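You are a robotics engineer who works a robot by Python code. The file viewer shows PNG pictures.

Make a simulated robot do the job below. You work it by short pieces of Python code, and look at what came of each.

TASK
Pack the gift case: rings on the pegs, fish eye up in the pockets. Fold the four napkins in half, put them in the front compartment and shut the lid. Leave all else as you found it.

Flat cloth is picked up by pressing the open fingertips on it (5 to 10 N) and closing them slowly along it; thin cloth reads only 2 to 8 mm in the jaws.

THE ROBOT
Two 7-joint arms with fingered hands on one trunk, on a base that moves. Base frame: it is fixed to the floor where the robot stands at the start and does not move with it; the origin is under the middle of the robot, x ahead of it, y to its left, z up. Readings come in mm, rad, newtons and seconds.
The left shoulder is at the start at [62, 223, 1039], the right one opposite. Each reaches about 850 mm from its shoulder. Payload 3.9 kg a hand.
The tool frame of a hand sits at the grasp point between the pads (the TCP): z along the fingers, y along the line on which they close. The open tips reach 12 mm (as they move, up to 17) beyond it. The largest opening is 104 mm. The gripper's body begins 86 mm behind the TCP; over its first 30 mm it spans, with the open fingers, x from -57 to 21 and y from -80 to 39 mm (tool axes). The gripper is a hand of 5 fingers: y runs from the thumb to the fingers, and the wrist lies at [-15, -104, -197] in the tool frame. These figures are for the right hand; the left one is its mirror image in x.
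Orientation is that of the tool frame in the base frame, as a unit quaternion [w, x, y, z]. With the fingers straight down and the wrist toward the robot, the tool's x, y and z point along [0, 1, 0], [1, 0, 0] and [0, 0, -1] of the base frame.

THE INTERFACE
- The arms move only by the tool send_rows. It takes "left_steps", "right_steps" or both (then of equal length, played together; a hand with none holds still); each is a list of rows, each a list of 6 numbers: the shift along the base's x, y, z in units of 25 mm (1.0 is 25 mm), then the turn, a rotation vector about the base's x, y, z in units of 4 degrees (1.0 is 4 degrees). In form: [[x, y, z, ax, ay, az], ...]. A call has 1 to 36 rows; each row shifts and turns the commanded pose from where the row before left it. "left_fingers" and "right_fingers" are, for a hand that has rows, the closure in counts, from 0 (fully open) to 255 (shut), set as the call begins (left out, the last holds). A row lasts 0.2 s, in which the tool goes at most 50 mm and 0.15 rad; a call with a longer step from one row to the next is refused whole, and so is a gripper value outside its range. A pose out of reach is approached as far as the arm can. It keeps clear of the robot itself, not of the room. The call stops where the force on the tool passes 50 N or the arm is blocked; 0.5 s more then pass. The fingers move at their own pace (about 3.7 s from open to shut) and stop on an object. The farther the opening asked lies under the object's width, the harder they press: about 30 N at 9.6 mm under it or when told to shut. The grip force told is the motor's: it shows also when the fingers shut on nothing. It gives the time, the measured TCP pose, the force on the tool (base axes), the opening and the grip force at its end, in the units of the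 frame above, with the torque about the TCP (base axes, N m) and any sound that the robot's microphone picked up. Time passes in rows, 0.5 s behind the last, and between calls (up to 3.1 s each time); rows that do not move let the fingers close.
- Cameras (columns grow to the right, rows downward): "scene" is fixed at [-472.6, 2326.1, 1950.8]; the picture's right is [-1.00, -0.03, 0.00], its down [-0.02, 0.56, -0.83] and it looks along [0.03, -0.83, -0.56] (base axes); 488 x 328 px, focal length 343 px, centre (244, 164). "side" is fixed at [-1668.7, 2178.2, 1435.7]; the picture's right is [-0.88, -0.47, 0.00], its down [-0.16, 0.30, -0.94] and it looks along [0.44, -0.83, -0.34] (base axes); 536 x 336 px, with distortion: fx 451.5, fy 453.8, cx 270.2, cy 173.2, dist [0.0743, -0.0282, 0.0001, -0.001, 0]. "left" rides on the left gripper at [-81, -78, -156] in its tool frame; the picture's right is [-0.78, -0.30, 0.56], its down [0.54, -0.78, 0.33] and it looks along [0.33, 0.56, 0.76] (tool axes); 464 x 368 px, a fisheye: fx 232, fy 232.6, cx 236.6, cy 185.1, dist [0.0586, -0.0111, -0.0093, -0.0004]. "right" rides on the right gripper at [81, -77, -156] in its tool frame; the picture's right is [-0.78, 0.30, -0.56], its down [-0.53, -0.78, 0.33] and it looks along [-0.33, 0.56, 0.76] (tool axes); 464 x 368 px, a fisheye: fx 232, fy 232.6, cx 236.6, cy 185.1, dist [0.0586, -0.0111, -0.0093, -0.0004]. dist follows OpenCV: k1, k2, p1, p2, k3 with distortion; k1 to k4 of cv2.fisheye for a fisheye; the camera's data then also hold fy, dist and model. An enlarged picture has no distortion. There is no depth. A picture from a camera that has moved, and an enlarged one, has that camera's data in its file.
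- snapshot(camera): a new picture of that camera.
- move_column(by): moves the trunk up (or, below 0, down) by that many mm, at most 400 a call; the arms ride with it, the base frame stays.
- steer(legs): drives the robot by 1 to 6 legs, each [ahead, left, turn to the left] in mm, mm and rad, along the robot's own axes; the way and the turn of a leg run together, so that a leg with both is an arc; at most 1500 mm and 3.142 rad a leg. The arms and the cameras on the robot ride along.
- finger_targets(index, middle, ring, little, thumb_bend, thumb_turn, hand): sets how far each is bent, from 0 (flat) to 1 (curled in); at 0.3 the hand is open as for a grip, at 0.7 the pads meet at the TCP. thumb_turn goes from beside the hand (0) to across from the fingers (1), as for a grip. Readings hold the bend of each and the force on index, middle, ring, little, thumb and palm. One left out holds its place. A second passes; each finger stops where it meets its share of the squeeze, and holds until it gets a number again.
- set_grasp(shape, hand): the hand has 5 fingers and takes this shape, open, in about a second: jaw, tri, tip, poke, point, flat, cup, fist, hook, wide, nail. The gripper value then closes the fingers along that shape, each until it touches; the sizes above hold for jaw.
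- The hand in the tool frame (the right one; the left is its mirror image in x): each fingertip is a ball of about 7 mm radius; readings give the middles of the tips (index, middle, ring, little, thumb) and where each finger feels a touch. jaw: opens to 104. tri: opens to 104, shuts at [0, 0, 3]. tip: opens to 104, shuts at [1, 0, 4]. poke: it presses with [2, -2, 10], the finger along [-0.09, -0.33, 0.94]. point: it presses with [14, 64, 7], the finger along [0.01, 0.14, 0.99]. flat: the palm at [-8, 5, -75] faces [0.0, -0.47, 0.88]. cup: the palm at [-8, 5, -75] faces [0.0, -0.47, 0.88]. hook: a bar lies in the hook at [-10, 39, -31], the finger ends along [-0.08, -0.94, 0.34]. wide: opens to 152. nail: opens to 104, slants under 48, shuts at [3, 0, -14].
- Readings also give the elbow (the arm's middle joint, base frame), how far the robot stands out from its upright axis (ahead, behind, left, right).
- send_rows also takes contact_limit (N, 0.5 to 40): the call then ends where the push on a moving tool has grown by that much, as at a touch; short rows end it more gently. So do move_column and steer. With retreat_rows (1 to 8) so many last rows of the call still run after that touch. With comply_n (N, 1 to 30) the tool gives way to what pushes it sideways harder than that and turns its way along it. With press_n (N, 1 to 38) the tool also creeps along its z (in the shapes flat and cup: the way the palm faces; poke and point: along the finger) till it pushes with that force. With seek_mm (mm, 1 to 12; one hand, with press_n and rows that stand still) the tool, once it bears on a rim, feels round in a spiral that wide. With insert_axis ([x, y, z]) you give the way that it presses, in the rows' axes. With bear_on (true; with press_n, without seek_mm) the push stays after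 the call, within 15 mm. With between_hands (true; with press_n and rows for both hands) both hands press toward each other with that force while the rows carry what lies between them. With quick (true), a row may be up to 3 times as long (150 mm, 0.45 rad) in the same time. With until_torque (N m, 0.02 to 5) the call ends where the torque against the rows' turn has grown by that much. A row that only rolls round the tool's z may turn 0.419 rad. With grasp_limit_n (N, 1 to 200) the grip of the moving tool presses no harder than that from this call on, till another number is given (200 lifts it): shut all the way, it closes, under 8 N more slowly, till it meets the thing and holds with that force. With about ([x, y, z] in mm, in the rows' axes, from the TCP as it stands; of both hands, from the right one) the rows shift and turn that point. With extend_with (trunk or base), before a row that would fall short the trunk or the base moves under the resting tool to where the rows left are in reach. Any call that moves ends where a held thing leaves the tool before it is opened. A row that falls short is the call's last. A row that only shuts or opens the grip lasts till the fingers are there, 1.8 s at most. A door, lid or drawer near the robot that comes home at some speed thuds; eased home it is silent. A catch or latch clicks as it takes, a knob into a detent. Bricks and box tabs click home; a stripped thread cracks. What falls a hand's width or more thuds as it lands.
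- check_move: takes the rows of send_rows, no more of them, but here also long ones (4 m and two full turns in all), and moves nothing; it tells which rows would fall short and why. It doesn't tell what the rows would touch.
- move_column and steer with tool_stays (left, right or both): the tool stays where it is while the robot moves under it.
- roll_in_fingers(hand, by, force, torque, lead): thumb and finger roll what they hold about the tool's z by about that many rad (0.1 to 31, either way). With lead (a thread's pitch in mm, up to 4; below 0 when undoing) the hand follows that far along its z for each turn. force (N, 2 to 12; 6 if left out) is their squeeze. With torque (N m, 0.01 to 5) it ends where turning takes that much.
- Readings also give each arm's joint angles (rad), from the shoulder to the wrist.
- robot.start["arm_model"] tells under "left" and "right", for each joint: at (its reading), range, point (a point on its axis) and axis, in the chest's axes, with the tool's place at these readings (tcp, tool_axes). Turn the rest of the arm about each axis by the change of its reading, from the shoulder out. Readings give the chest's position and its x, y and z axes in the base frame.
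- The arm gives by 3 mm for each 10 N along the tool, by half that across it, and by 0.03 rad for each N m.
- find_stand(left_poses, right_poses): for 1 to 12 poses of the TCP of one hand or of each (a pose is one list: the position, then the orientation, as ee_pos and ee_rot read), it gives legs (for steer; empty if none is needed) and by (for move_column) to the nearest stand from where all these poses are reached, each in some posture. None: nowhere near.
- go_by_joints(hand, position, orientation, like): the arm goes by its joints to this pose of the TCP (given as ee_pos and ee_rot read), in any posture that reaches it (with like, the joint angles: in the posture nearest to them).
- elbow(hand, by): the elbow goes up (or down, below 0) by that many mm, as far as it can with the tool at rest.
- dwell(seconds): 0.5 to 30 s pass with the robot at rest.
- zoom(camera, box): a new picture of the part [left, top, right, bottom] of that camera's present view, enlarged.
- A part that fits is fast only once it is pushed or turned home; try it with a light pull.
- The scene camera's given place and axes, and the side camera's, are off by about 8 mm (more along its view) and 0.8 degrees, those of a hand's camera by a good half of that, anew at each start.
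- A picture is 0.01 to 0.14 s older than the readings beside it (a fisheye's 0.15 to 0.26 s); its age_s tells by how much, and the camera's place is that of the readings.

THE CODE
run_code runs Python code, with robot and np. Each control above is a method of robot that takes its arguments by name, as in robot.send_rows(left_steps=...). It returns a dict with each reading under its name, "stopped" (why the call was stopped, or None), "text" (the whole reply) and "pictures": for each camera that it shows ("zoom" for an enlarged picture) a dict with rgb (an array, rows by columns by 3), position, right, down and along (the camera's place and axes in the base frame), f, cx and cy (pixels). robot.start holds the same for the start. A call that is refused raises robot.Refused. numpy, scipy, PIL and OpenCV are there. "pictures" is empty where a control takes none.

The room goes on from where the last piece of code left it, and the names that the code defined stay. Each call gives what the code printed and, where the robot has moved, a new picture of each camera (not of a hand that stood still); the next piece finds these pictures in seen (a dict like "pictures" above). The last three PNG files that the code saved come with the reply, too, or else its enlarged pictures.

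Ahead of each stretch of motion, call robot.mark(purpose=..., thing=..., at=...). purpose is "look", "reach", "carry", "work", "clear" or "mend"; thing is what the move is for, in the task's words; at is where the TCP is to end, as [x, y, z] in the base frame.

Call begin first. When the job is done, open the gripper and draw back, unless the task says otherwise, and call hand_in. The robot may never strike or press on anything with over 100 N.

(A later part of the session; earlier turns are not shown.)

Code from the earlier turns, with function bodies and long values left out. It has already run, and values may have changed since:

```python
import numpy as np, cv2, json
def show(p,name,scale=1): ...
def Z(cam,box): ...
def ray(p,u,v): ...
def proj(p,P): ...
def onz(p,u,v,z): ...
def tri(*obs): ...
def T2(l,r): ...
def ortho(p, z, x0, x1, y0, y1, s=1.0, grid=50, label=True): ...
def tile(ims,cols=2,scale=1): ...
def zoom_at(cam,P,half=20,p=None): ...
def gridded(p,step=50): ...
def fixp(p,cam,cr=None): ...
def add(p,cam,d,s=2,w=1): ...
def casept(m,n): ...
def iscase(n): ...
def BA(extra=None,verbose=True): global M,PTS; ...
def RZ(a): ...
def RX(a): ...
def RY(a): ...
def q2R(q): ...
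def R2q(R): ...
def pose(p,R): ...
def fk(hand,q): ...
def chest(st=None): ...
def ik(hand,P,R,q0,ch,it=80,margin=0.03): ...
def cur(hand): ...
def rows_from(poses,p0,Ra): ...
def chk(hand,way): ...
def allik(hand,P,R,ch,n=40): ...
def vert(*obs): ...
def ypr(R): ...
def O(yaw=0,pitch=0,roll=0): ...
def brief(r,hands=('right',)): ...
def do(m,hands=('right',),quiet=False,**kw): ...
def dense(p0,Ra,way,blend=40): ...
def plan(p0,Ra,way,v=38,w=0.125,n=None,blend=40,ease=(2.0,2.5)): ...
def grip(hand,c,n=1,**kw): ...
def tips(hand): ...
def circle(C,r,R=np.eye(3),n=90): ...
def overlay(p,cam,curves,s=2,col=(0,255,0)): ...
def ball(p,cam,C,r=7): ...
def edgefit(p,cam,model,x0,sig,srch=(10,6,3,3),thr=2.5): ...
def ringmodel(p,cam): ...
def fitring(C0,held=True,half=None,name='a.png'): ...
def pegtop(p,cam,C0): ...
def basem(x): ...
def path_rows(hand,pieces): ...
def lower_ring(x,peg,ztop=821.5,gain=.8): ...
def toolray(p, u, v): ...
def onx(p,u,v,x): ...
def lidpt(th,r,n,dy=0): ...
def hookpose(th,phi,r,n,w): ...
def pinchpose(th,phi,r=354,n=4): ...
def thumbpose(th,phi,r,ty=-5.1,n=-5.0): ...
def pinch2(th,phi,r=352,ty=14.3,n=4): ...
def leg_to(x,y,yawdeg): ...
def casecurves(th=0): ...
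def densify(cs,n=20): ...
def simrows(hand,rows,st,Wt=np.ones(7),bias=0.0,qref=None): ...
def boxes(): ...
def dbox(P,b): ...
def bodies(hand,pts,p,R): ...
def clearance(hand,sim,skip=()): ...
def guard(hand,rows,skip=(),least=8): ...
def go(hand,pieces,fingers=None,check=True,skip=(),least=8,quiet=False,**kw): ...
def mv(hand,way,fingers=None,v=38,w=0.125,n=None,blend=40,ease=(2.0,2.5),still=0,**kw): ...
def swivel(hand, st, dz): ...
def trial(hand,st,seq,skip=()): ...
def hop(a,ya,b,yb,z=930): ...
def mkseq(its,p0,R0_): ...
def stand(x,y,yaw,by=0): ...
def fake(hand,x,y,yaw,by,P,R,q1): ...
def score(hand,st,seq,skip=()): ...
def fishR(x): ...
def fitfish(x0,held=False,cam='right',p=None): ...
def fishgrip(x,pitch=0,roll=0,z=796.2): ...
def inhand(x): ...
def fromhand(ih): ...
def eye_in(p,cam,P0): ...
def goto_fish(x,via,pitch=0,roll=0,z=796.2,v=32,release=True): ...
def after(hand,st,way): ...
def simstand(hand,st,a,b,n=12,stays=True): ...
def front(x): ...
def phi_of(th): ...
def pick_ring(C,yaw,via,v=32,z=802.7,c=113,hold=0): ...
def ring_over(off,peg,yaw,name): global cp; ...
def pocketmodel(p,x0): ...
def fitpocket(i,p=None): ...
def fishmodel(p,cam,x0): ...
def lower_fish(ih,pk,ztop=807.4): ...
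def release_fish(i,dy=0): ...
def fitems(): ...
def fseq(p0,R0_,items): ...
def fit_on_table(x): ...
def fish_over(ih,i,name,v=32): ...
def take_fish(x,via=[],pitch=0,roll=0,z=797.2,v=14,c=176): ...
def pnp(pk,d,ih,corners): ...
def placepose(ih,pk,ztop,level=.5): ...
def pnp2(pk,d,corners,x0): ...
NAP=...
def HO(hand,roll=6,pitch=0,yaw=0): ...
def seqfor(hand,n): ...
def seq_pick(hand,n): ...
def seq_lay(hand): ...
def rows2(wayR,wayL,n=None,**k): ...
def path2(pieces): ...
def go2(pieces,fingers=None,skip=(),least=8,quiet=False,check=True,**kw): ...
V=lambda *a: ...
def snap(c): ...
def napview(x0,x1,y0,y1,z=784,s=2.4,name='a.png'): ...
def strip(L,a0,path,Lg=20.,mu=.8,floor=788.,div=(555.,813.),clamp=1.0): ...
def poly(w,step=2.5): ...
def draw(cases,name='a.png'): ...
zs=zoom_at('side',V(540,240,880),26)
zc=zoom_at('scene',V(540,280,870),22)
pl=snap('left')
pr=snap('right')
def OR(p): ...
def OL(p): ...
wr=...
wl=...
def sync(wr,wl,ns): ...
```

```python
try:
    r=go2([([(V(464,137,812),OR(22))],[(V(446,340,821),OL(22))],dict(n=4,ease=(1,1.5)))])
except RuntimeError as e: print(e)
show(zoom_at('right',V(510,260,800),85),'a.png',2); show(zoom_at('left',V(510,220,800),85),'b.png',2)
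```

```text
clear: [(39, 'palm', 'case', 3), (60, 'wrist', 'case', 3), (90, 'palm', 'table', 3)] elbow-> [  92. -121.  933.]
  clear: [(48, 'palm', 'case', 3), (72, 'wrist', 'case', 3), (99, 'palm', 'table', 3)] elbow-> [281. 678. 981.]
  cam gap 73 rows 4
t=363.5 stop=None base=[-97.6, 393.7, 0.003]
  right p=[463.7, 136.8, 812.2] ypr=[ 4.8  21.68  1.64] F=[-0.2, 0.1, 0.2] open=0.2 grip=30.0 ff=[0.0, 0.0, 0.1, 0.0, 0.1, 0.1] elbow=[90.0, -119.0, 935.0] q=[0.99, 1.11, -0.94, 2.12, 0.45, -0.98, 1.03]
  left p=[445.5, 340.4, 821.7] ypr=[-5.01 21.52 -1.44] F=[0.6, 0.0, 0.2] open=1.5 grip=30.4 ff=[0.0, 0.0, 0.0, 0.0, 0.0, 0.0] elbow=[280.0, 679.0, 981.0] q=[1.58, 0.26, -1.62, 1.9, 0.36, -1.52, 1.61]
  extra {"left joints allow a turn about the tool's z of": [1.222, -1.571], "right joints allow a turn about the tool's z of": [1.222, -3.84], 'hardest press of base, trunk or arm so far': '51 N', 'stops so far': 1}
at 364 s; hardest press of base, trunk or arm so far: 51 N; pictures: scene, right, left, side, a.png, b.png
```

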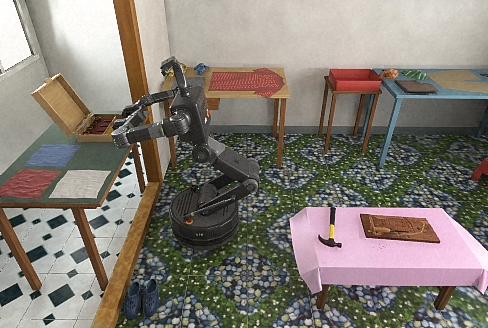

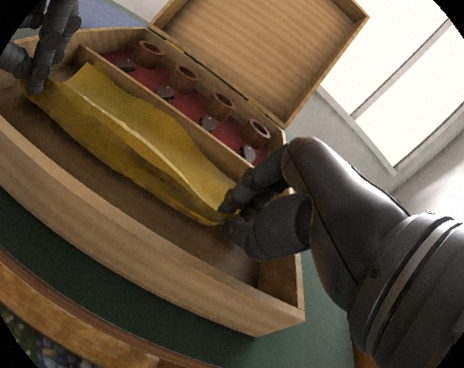

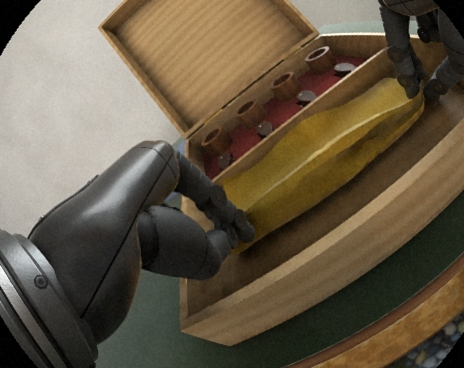

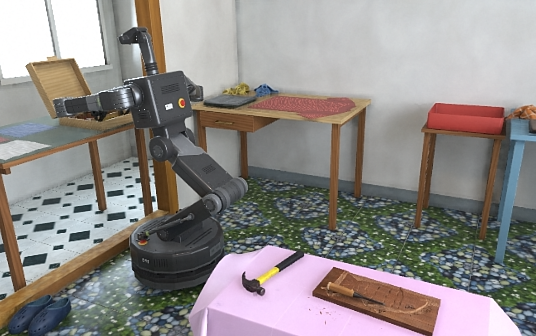

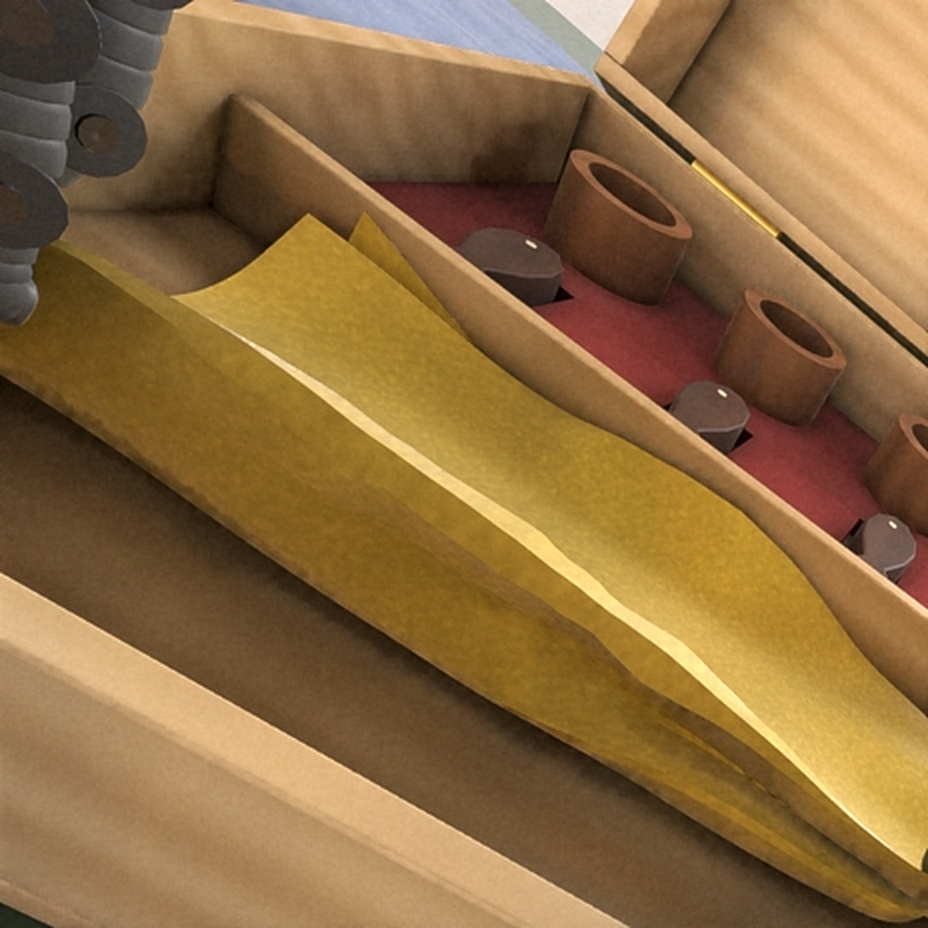

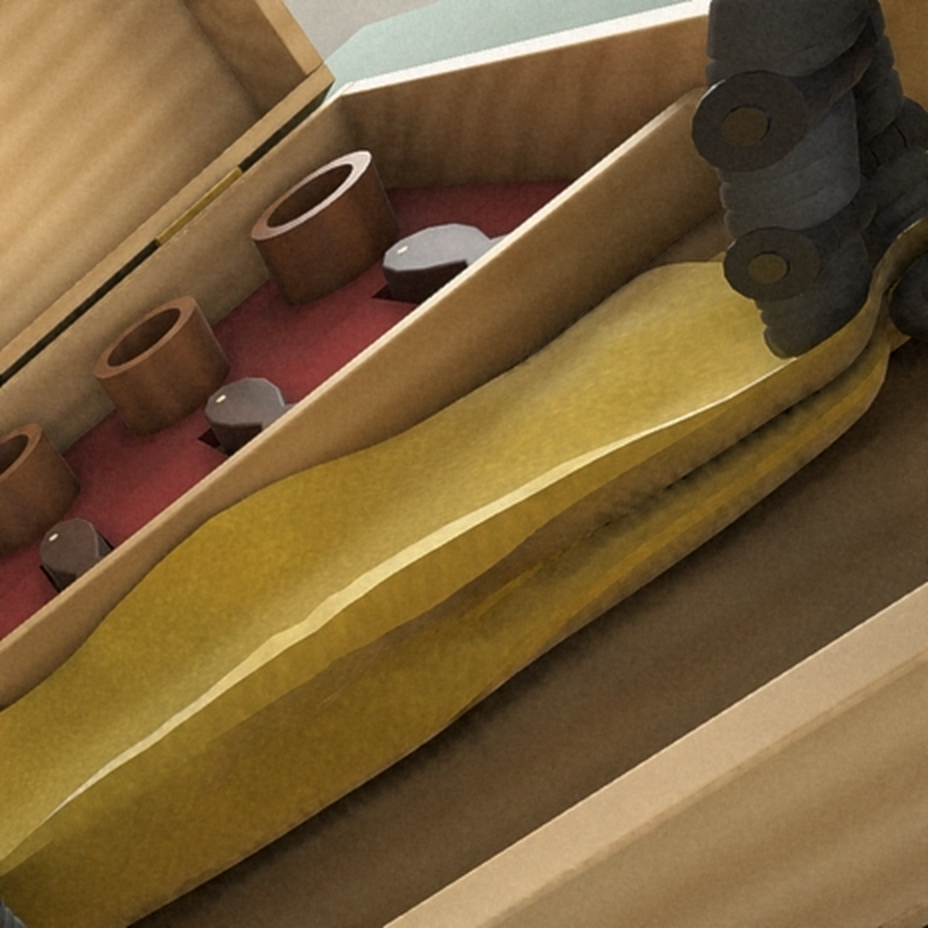

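```python
robot.mark(purpose='clear',thing='yellow napkin',at=[480.,137.,890.])
try:
    r=go2([('hold',1),([(V(462,137,822),OR(22))],[(V(446,340,833),OL(22))],dict(n=3,ease=(2,0))),([(V(480,137,900),OR(5))],[(V(478,340,900),OL(5))],dict(n=5,ease=(1,2)))],fingers=195)
except RuntimeError as e: print(e)
napview(370,600,70,410,z=790,s=2.2)
show(zoom_at('scene',V(480,260,800),20),'b.png',2)
```

```text
clear: [(39, 'palm', 'case', 0), (60, 'wrist', 'case', 0), (90, 'palm', 'table', 0)] elbow-> [162. -92. 974.]
  clear: [(49, 'palm', 'case', 0), (74, 'wrist', 'case', 0), (99, 'palm', 'table', 0)] elbow-> [ 290.  662. 1038.]
  cam gap 66 rows 9
t=367.7 stop=None base=[-97.6, 393.7, 0.003]
  right p=[480.5, 137.1, 899.8] ypr=[5.21 5.18 1.47] F=[-0.2, -0.1, 0.1] open=26.0 grip=0.1 ff=[0.1, 0.1, 0.1, 0.0, 0.1, 0.0] elbow=[159.0, -90.0, 972.0] q=[1.36, 0.95, -0.9, 1.9, 0.98, -1.4, 0.71]
  left p=[478.3, 339.2, 899.3] ypr=[-4.87  5.43 -1.72] F=[0.1, 0.4, 0.1] open=23.8 grip=0.1 ff=[0.0, 0.0, 0.0, 0.1, 0.1, 0.0] elbow=[287.9, 663.0, 1035.0] q=[1.74, 0.21, -1.4, 1.63, 0.85, -1.51, 1.29]
  extra {"left joints allow a turn about the tool's z of": [2.443, -1.571], "right joints allow a turn about the tool's z of": [2.793, -3.142], 'hardest press of base, trunk or arm so far': '51 N', 'stops so far': 1}
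at 368 s; hardest press of base, trunk or arm so far: 51 N; pictures: scene, right, left, side, a.png, b.png
```

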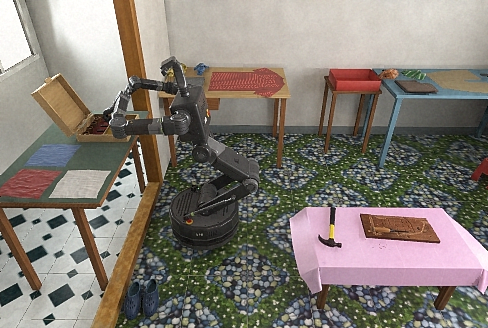

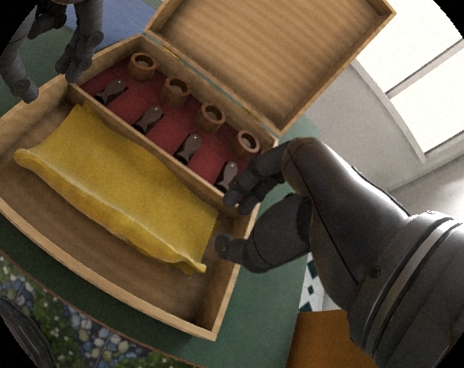

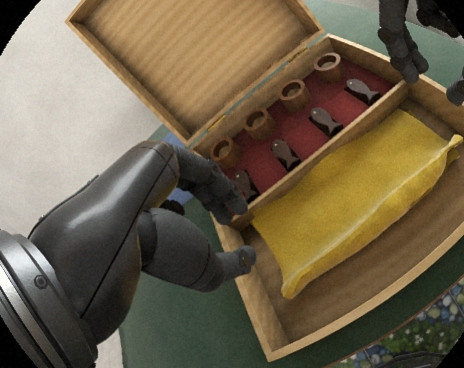

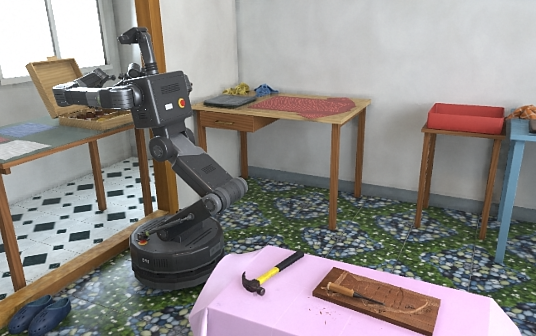

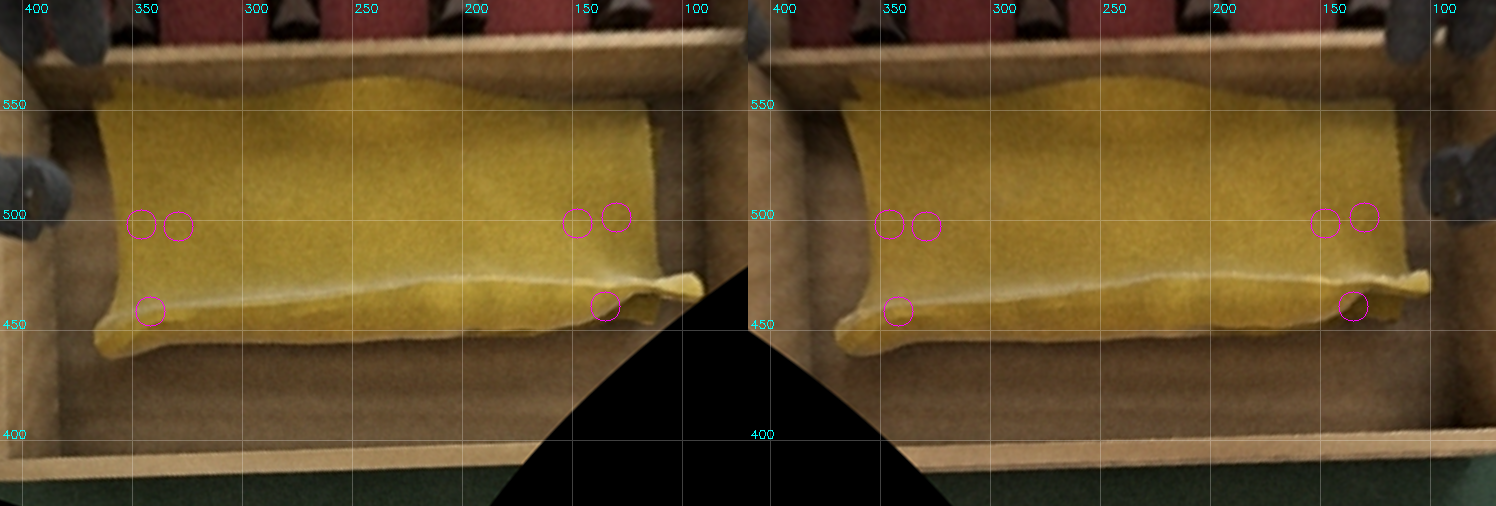

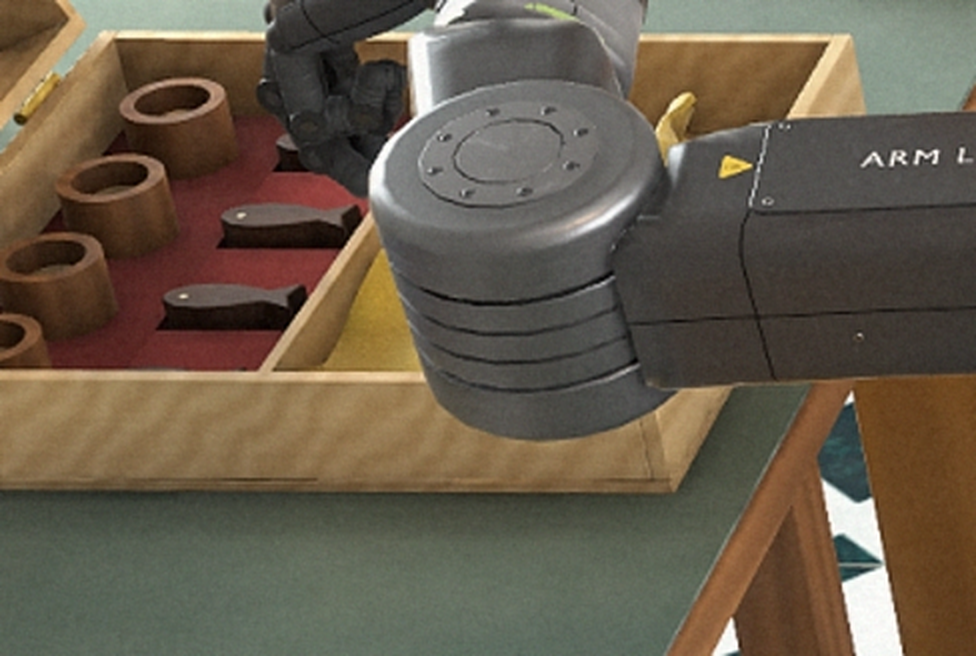

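```python
zr1=zoom_at('right',V(470,135,800),50); zl1=zoom_at('left',V(470,135,800),32); zl2=zoom_at('left',V(470,345,800),50); zr2=zoom_at('right',V(470,345,800),32)
show(np.vstack([np.hstack([zl1['rgb'],zr1['rgb']]),np.hstack([zl2['rgb'],zr2['rgb']])]),'a.png',1.4)
```

```text
at 368 s; hardest press of base, trunk or arm so far: 51 N; pictures: a.png
```

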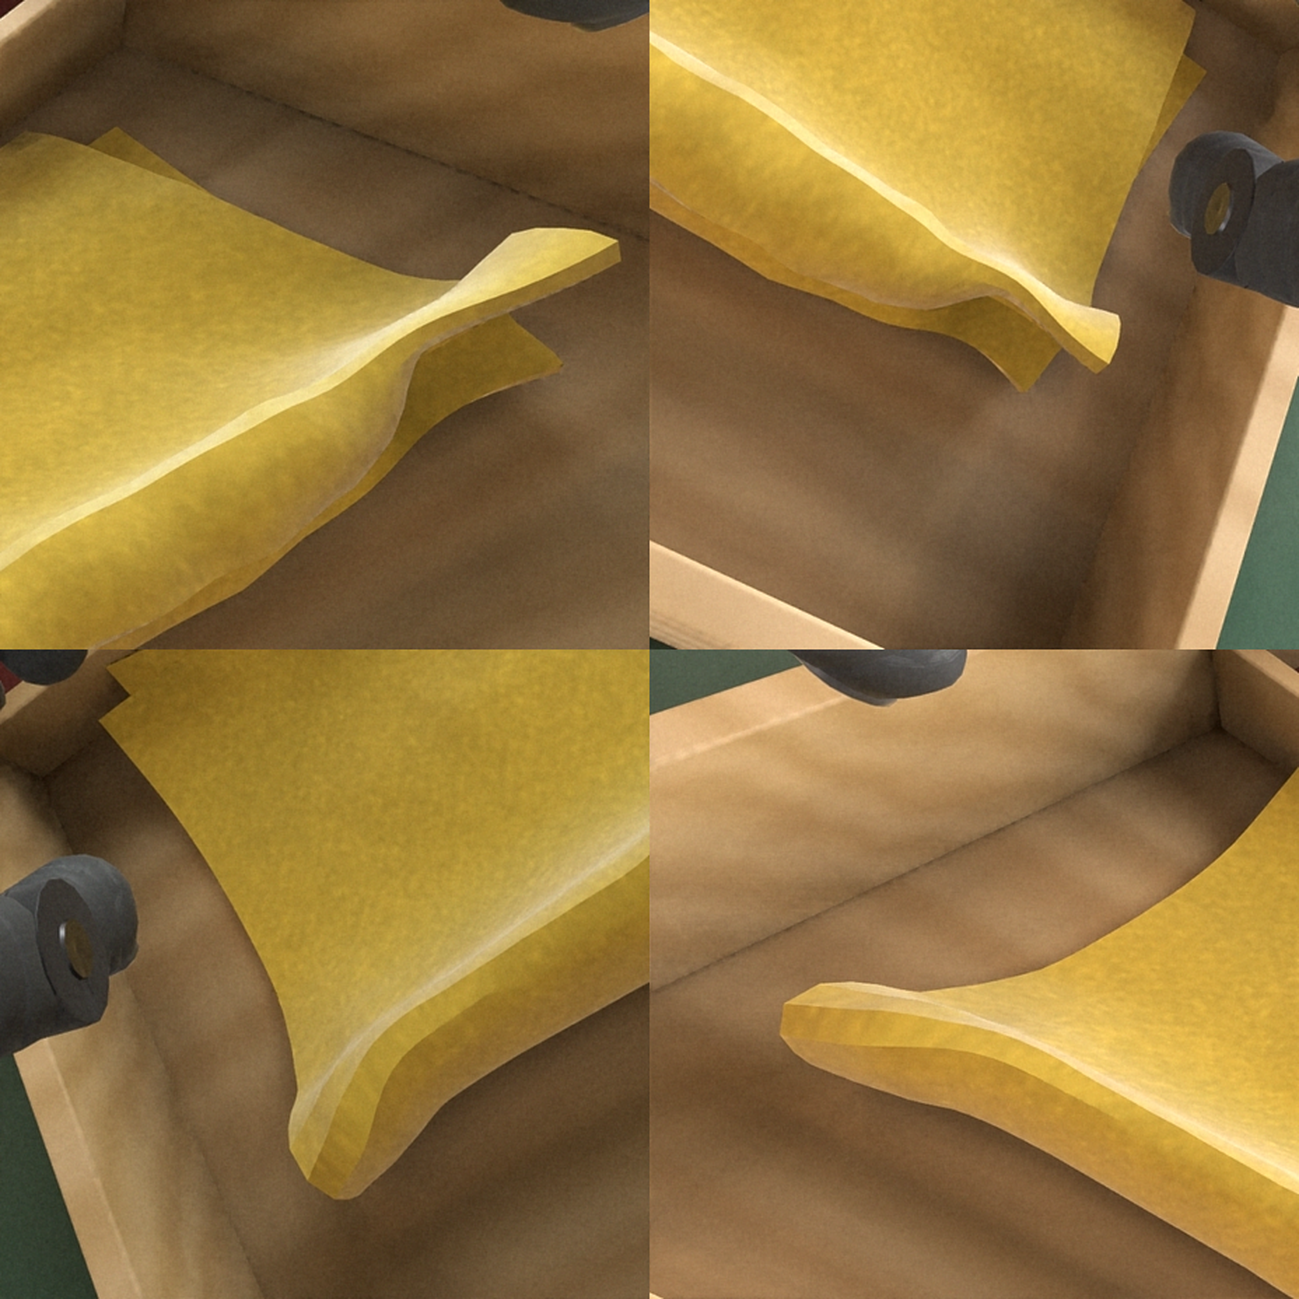

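```python
def SR(p=0): return O(14,p,1.5)
def SL(p=0): return O(-14,p,-1.5)
robot.mark(purpose='work',thing='yellow napkin',at=[442.,143.,804.])
try:
    r=go2([([(V(508,143,835),SR(-5),25),(V(503,143,805),SR(-8))],[(V(503,333,835),SL(-5),25),(V(498,333,805),SL(-8))],dict(n=7,ease=(2,1))),
           ([(V(440,143,804),SR(-10))],[(V(434,333,804),SL(-10))],dict(n=6,ease=(1,1.5)))],fingers=245)
except RuntimeError as e: print(e)
napview(370,600,70,410,z=790,s=2.2)
```

```text
clear: [(28, 'palm', 'case', 12), (78, 'palm', 'table', 12), (85, 'fore', 'post', 4)] elbow-> [157. -88. 948.]
  clear: [(28, 'palm', 'case', 12), (78, 'palm', 'table', 12), (88, 'wrist', 'case', 6)] elbow-> [287. 659. 990.]
  cam gap 65 rows 13
t=370.7 stop=None base=[-97.6, 393.7, 0.003]
  right p=[439.9, 143.0, 804.3] ypr=[14.06 -9.55  1.43] F=[-0.1, 0.2, 0.2] open=5.0 grip=0.1 ff=[0.1, 0.1, 0.0, 0.1, 0.0, 0.0] elbow=[153.0, -88.0, 950.0] q=[1.27, 0.94, -0.98, 1.84, 1.11, -1.39, 0.55]
  left p=[434.0, 333.6, 803.9] ypr=[-13.98 -10.06  -1.32] F=[0.5, 0.6, 0.3] open=2.8 grip=0.0 ff=[0.0, 0.1, 0.1, 0.1, 0.1, 0.1] elbow=[285.0, 660.0, 991.0] q=[1.61, 0.2, -1.44, 1.58, 1.01, -1.44, 1.13]
  extra {"left joints allow a turn about the tool's z of": [2.094, -1.571], "right joints allow a turn about the tool's z of": [2.967, -2.967], 'hardest press of base, trunk or arm so far': '51 N', 'stops so far': 1}
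at 371 s; hardest press of base, trunk or arm so far: 51 N; pictures: scene, right, left, side, a.png
```

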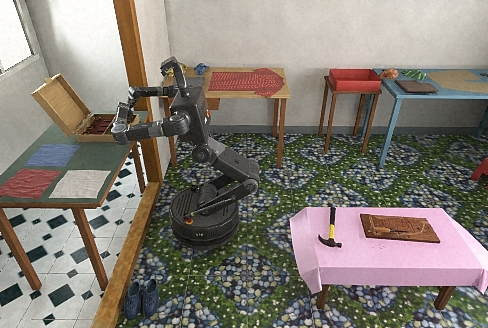

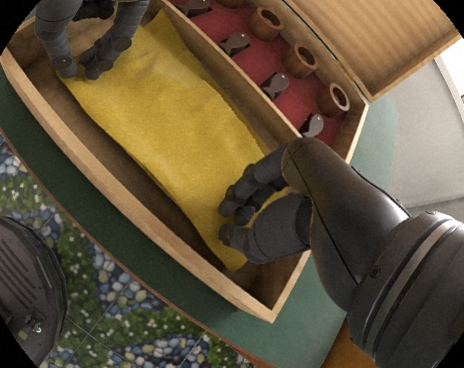

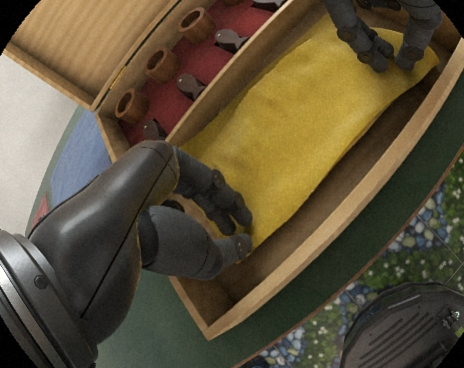

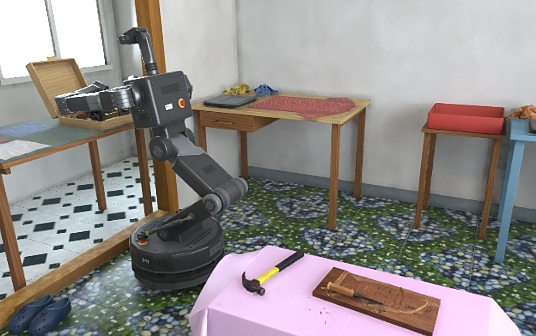

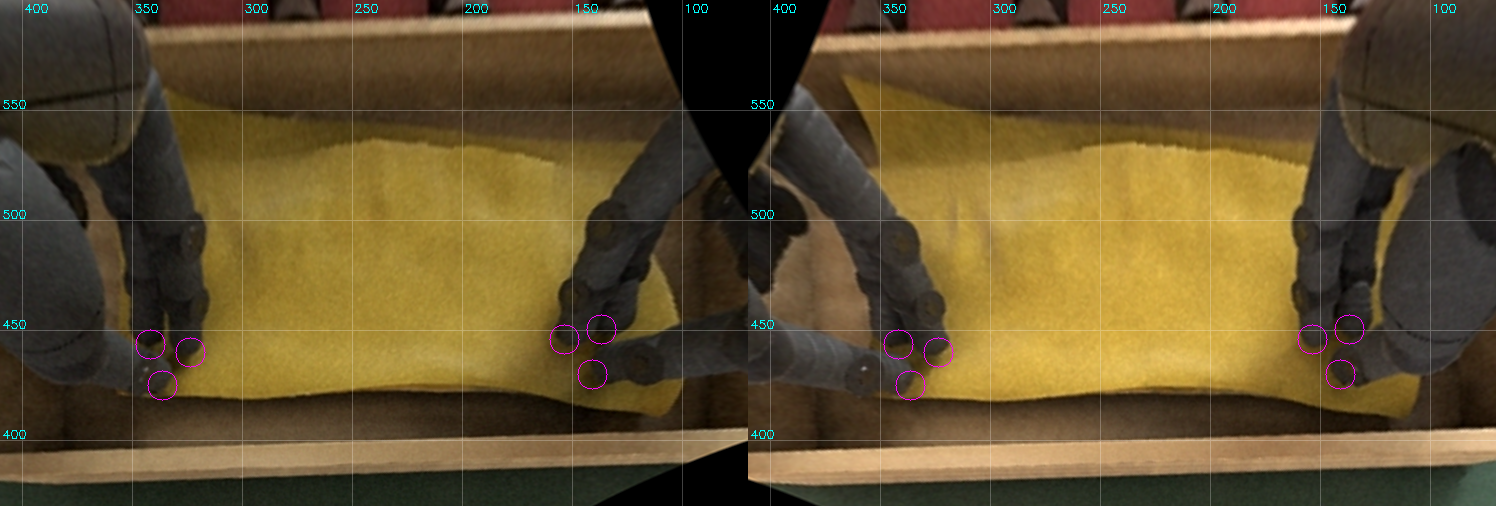

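```python
robot.mark(purpose='work',thing='yellow napkin',at=[503.,335.,800.])
try:
    r=go('left',[([(V(440,334,815),SL(-6),8),(V(474,334,815),SL(0),8),(V(478,334,803),SL(0))],dict(n=5,ease=(1,1.5)))],quiet=True)
    r=go('left',[('hold',3),([(V(503,334,803),SL(0))],dict(n=6,ease=(1.5,1.5)))],press_n=2,insert_axis=[0,0,-1],check=False)
except RuntimeError as e: print(e)
napview(370,600,70,410,z=790,s=2.2)
```

```text
clear: [(30, 'palm', 'case', 4), (77, 'wrist', 'case', 4), (81, 'palm', 'table', 4)] elbow-> [285. 666. 986.]
t=374.6 stop=None base=[-97.6, 393.7, 0.003]
  left p=[502.7, 334.4, 797.9] ypr=[-14.06  -0.12  -1.65] F=[0.1, 0.4, 1.6] open=5.8 grip=0.1 ff=[0.0, 0.1, 0.1, 0.1, 0.0, 0.0] elbow=[284.0, 659.0, 982.0] q=[1.58, 0.2, -1.45, 1.44, 0.85, -1.26, 1.06]
  extra {"left joints allow a turn about the tool's z of": [1.745, -1.571], 'hardest press of base, trunk or arm so far': '51 N', 'stops so far': 1}
at 375 s; hardest press of base, trunk or arm so far: 51 N; pictures: scene, left, side, a.png
```

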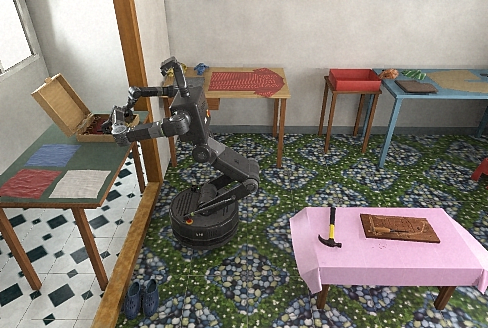

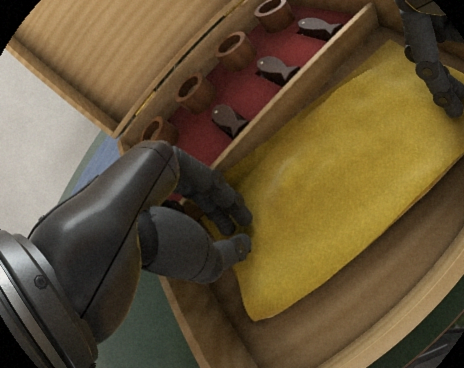

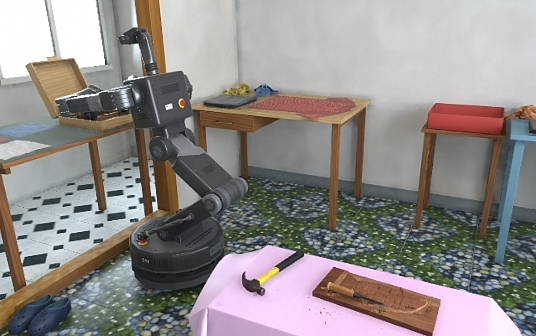

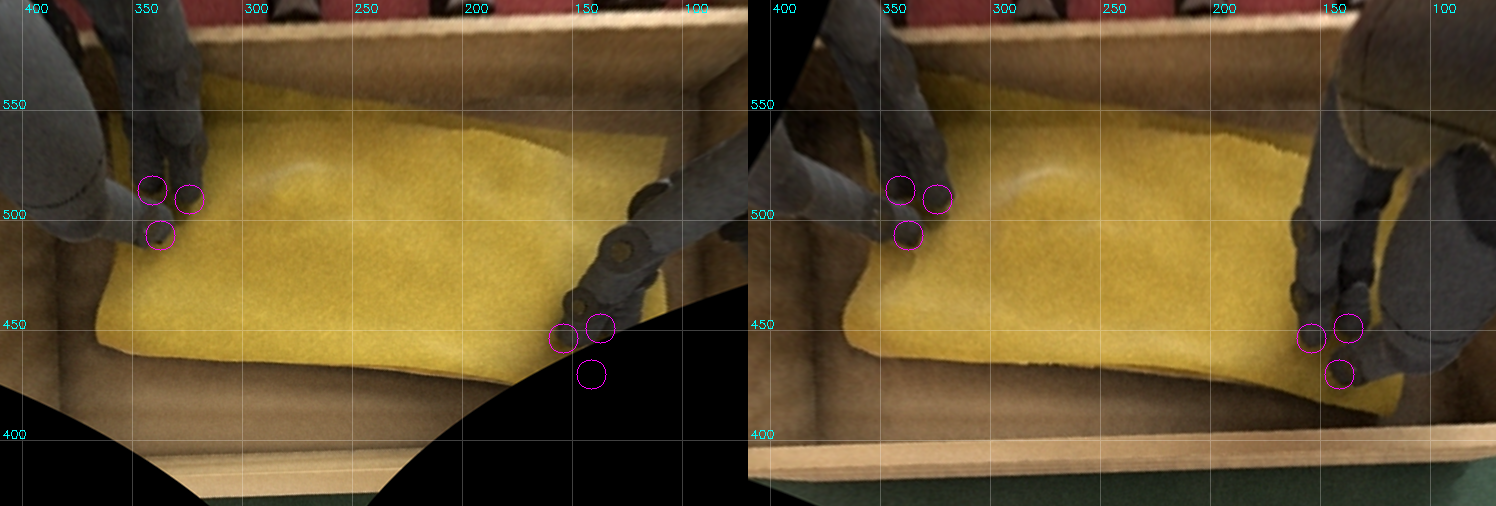

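```python
robot.mark(purpose='clear',thing='yellow napkin',at=[500.,143.,900.])
a,Ra=cur('right'); b,Rb=cur('left')
try:
    r=go2([([(a+[6,0,30],Ra)],[(b+[-2,0,36],Rb)],dict(n=3,ease=(2,0)))],quiet=True)
    r=go2([([(V(500,143,900),OR(0))],[(V(500,347,900),OL(0))],dict(n=4,ease=(1,2)))],fingers=98)
except RuntimeError as e: print(e)
napview(370,600,70,410,z=790,s=2.2)
zr1=zoom_at('right',V(490,135,795),60); zl1=zoom_at('left',V(490,135,795),36); zl2=zoom_at('left',V(490,345,795),60); zr2=zoom_at('right',V(490,345,795),36)
show(np.vstack([np.hstack([zl1['rgb'],zr1['rgb']]),np.hstack([zl2['rgb'],zr2['rgb']])]),'b.png',1.4)
```

```text
clear: [(32, 'palm', 'case', 0), (82, 'palm', 'table', 0), (92, 'wrist', 'case', 0)] elbow-> [165. -86. 958.]
  clear: [(30, 'palm', 'case', 0), (77, 'wrist', 'case', 0), (80, 'palm', 'table', 0)] elbow-> [ 289.  658. 1000.]
  cam gap 79 rows 3
  clear: [(72, 'palm', 'case', 0), (94, 'fore', 'post', 3), (117, 'elbow', 'post', 3)] elbow-> [190. -70. 975.]
  clear: [(74, 'palm', 'case', 0), (121, 'wrist', 'case', 0), (124, 'palm', 'table', 0)] elbow-> [ 292.  653. 1034.]
  cam gap 65 rows 4
t=377.3 stop=None base=[-97.6, 393.7, 0.003]
  right p=[500.3, 142.2, 899.8] ypr=[ 4.79 -0.43  1.32] F=[-0.3, 0.2, 0.2] open=62.5 grip=0.0 ff=[0.0, 0.0, 0.0, 0.0, 0.0, 0.1] elbow=[187.0, -68.9, 981.0] q=[1.45, 0.86, -0.95, 1.74, 1.04, -1.47, 0.66]
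  left p=[500.2, 347.3, 901.3] ypr=[-4.94  0.31 -1.53] F=[0.6, 0.3, -0.2] open=66.2 grip=0.1 ff=[0.0, 0.1, 0.1, 0.1, 0.0, 0.1] elbow=[289.0, 655.0, 1036.0] q=[1.74, 0.19, -1.35, 1.47, 0.94, -1.5, 1.16]
  extra {"left joints allow a turn about the tool's z of": [1.92, -1.396], "right joints allow a turn about the tool's z of": [2.443, -2.094], 'hardest press of base, trunk or arm so far': '51 N', 'stops so far': 1}
at 377 s; hardest press of base, trunk or arm so far: 51 N; pictures: scene, right, left, side, a.png, b.png
```

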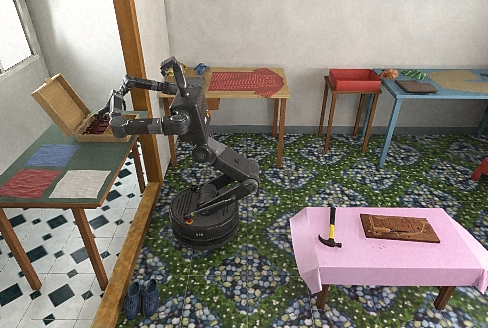

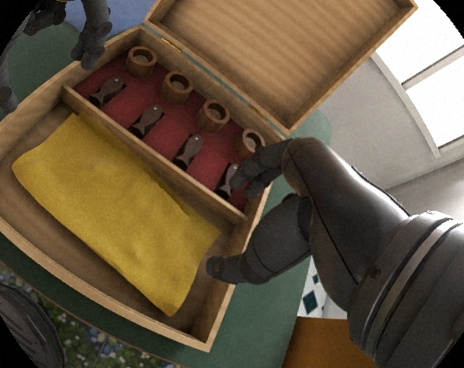

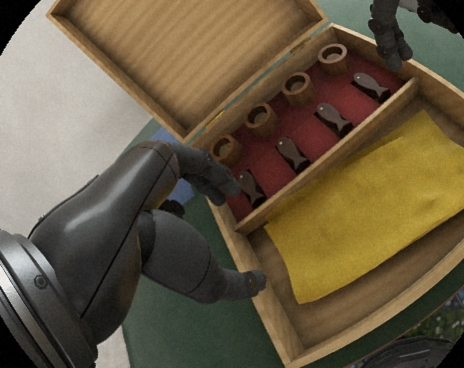

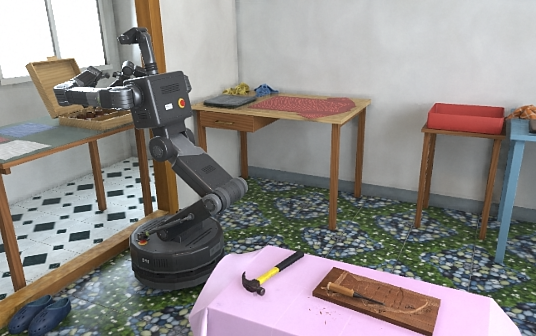

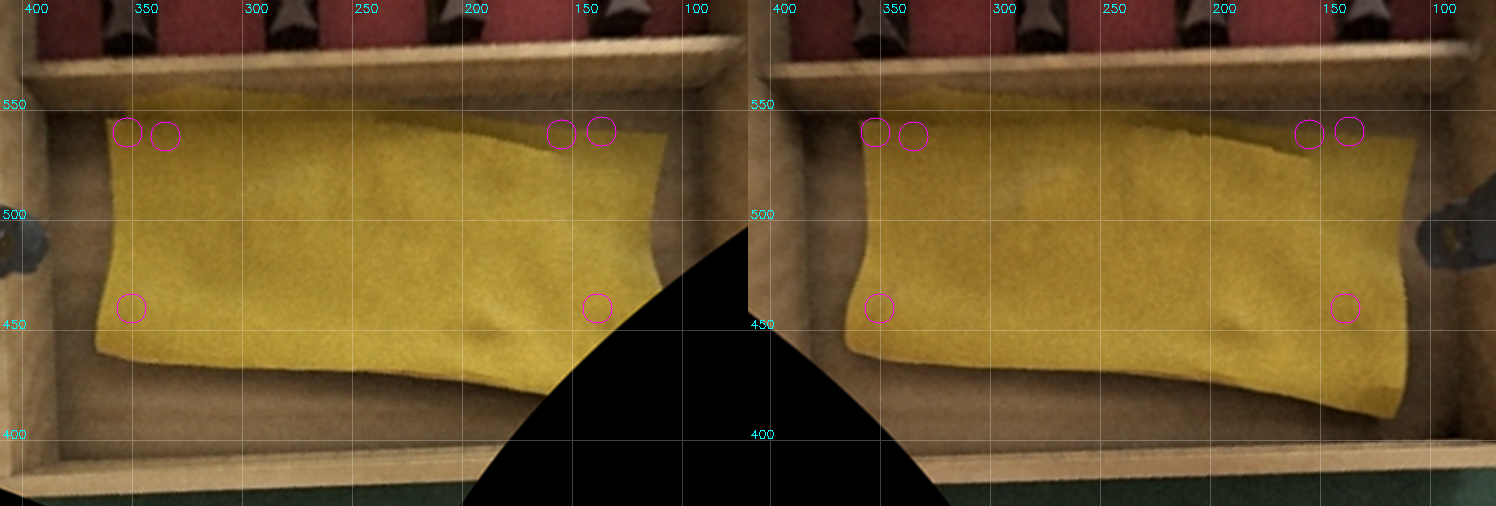

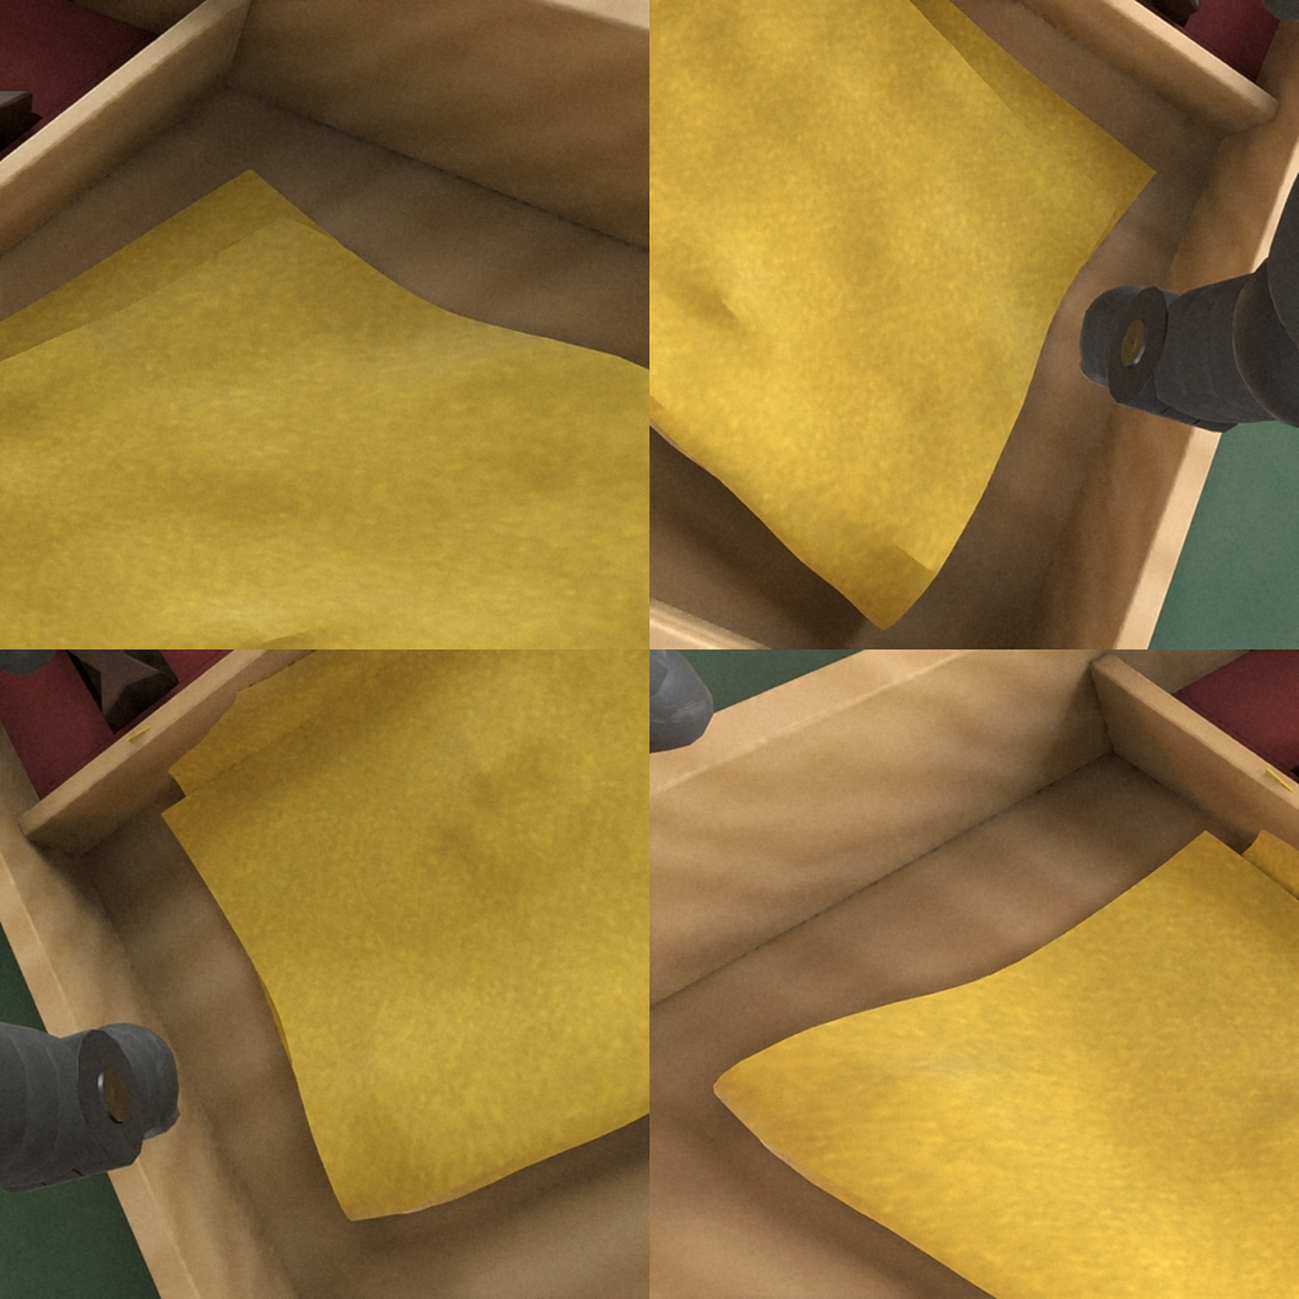

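```python
NAP['blue']=((795,474),(790,673))
robot.mark(purpose='reach',thing='blue napkin',at=[795.,474.,800.])
r=do('steer',hands=('right','left'),legs=[leg_to(70,500,0)])
pl=snap('left'); pr=snap('right')
show(np.hstack([ortho(fixp(pl,'left'),784,640,950,380,730,2.1,50),ortho(fixp(pr,'right'),784,640,950,380,730,2.1,50)]),'a.png')
```

```text
t=379.6 stop=None base=[73.9, 496.7, -0.005]
  right p=[667.6, 245.5, 900.1] ypr=[ 4.46 -0.44  1.31] F=[-0.1, 0.1, 0.3] open=62.5 grip=0.0 ff=[0.1, 0.0, 0.1, 0.0, 0.1, 0.0] elbow=[353.0, 37.0, 981.0] q=[1.45, 0.86, -0.95, 1.74, 1.04, -1.47, 0.65]
  left p=[669.0, 450.7, 901.0] ypr=[-5.43  0.32 -1.53] F=[0.6, 0.5, 0.4] open=66.2 grip=0.1 ff=[0.1, 0.1, 0.1, 0.0, 0.0, 0.1] elbow=[460.0, 760.0, 1036.0] q=[1.74, 0.18, -1.35, 1.47, 0.94, -1.5, 1.16]
  extra {'hardest press of base, trunk or arm so far': '51 N', 'stops so far': 1}
at 380 s; hardest press of base, trunk or arm so far: 51 N; pictures: scene, right, left, side, a.png
```

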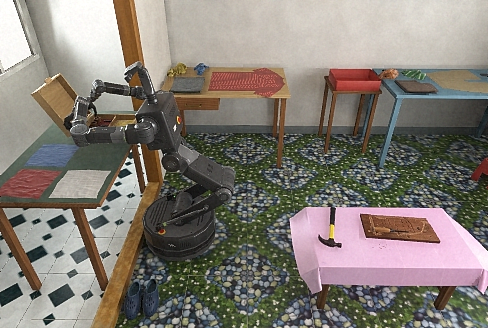

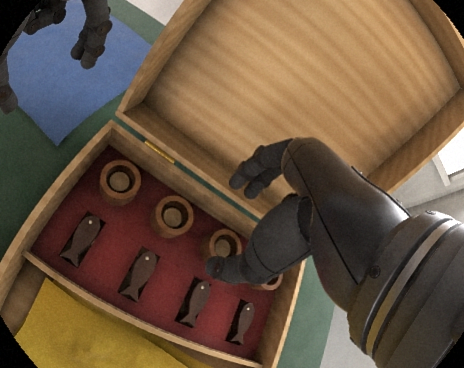

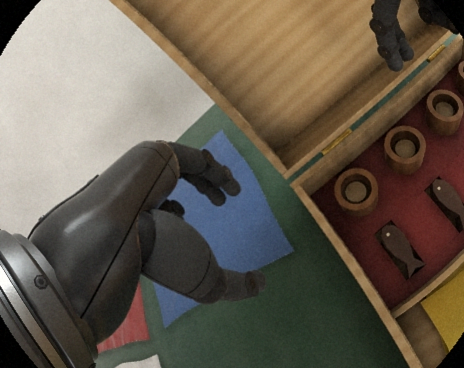

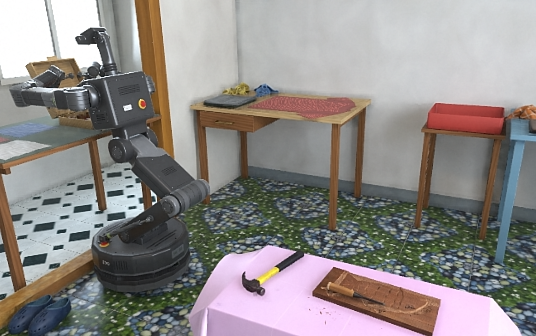

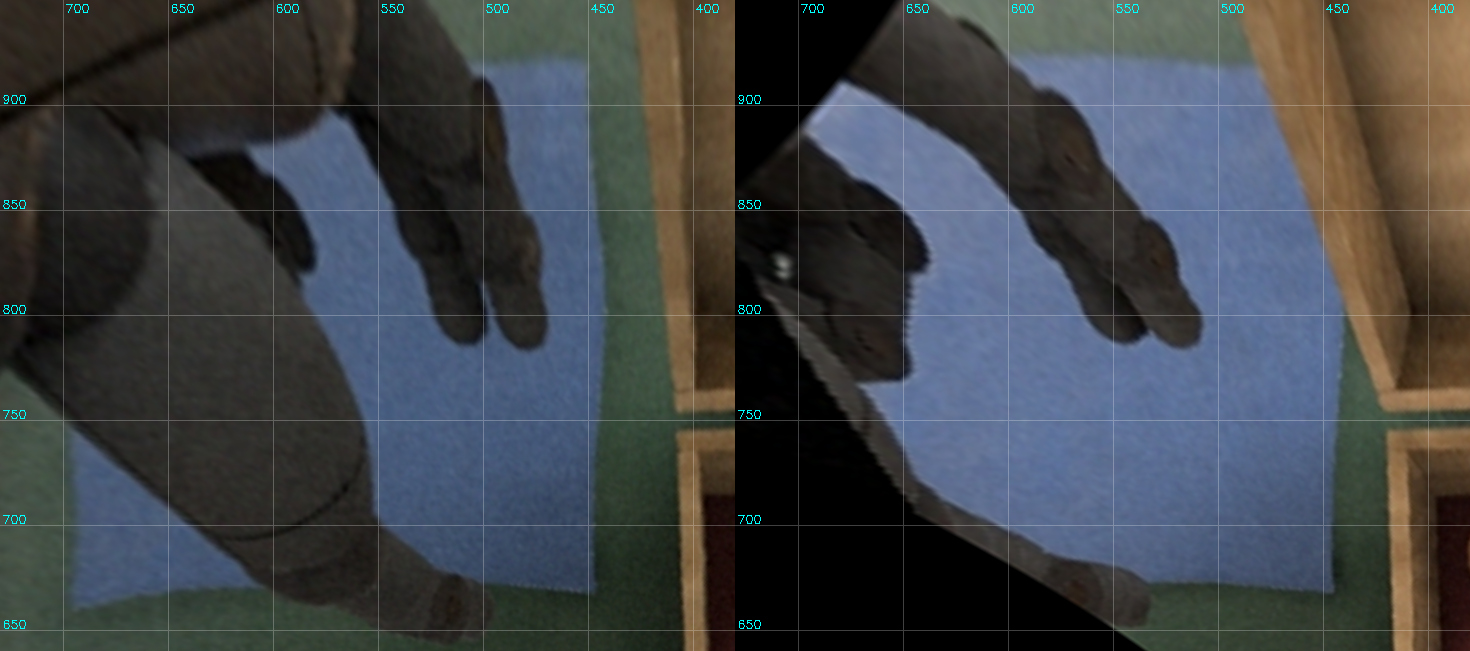

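```python
RR,RL=O(0,0,1),O(-11,0,-1.5)
r=go2([([(V(668,492,900),RR,60),(V(785,484,850),RR,30),(V(795,477,803),RR)],[(V(668,692,900),RL,60),(V(779,683,850),RL,30),(V(788,675,803),RL)],dict(v=40,w=.14))],least=4)
napview(640,950,390,730,s=2.1)
show(zoom_at('scene',V(780,450,860),20),'b.png',2)
```

```text
clear: [(13, 'palm', 'lid', 12), (30, 'wrist', 'lid', 12), (66, 'elbow', 'post', 0)] elbow-> [457. 268. 969.]
  clear: [(81, 'palm', 'table', 12), (90, 'palm', 'lid', 0), (128, 'wrist', 'table', 12)] elbow-> [426. 863. 984.]
  cam gap 62 rows 13
t=383.5 stop=None base=[73.9, 496.7, -0.005]
  right p=[795.3, 477.4, 802.5] ypr=[0.16 0.   0.97] F=[-0.3, 0.3, 0.2] open=62.5 grip=0.0 ff=[0.0, 0.1, 0.0, 0.0, 0.1, 0.1] elbow=[454.0, 268.0, 967.0] q=[1.52, 0.07, -1.16, 0.9, 0.7, -1.23, 0.79]
  left p=[788.6, 675.0, 803.0] ypr=[-10.71  -0.01  -1.63] F=[0.4, 0.5, 0.3] open=66.2 grip=0.1 ff=[0.1, 0.0, 0.1, 0.0, 0.0, 0.1] elbow=[424.0, 865.0, 984.0] q=[1.56, 0.52, -1.3, 1.14, 1.09, -1.04, 0.47]
  extra {"left joints allow a turn about the tool's z of": [0.873, -1.396], "right joints allow a turn about the tool's z of": [0.698, -1.047], 'hardest press of base, trunk or arm so far': '51 N', 'stops so far': 1}
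at 384 s; hardest press of base, trunk or arm so far: 51 N; pictures: scene, right, left, side, a.png, b.png
```

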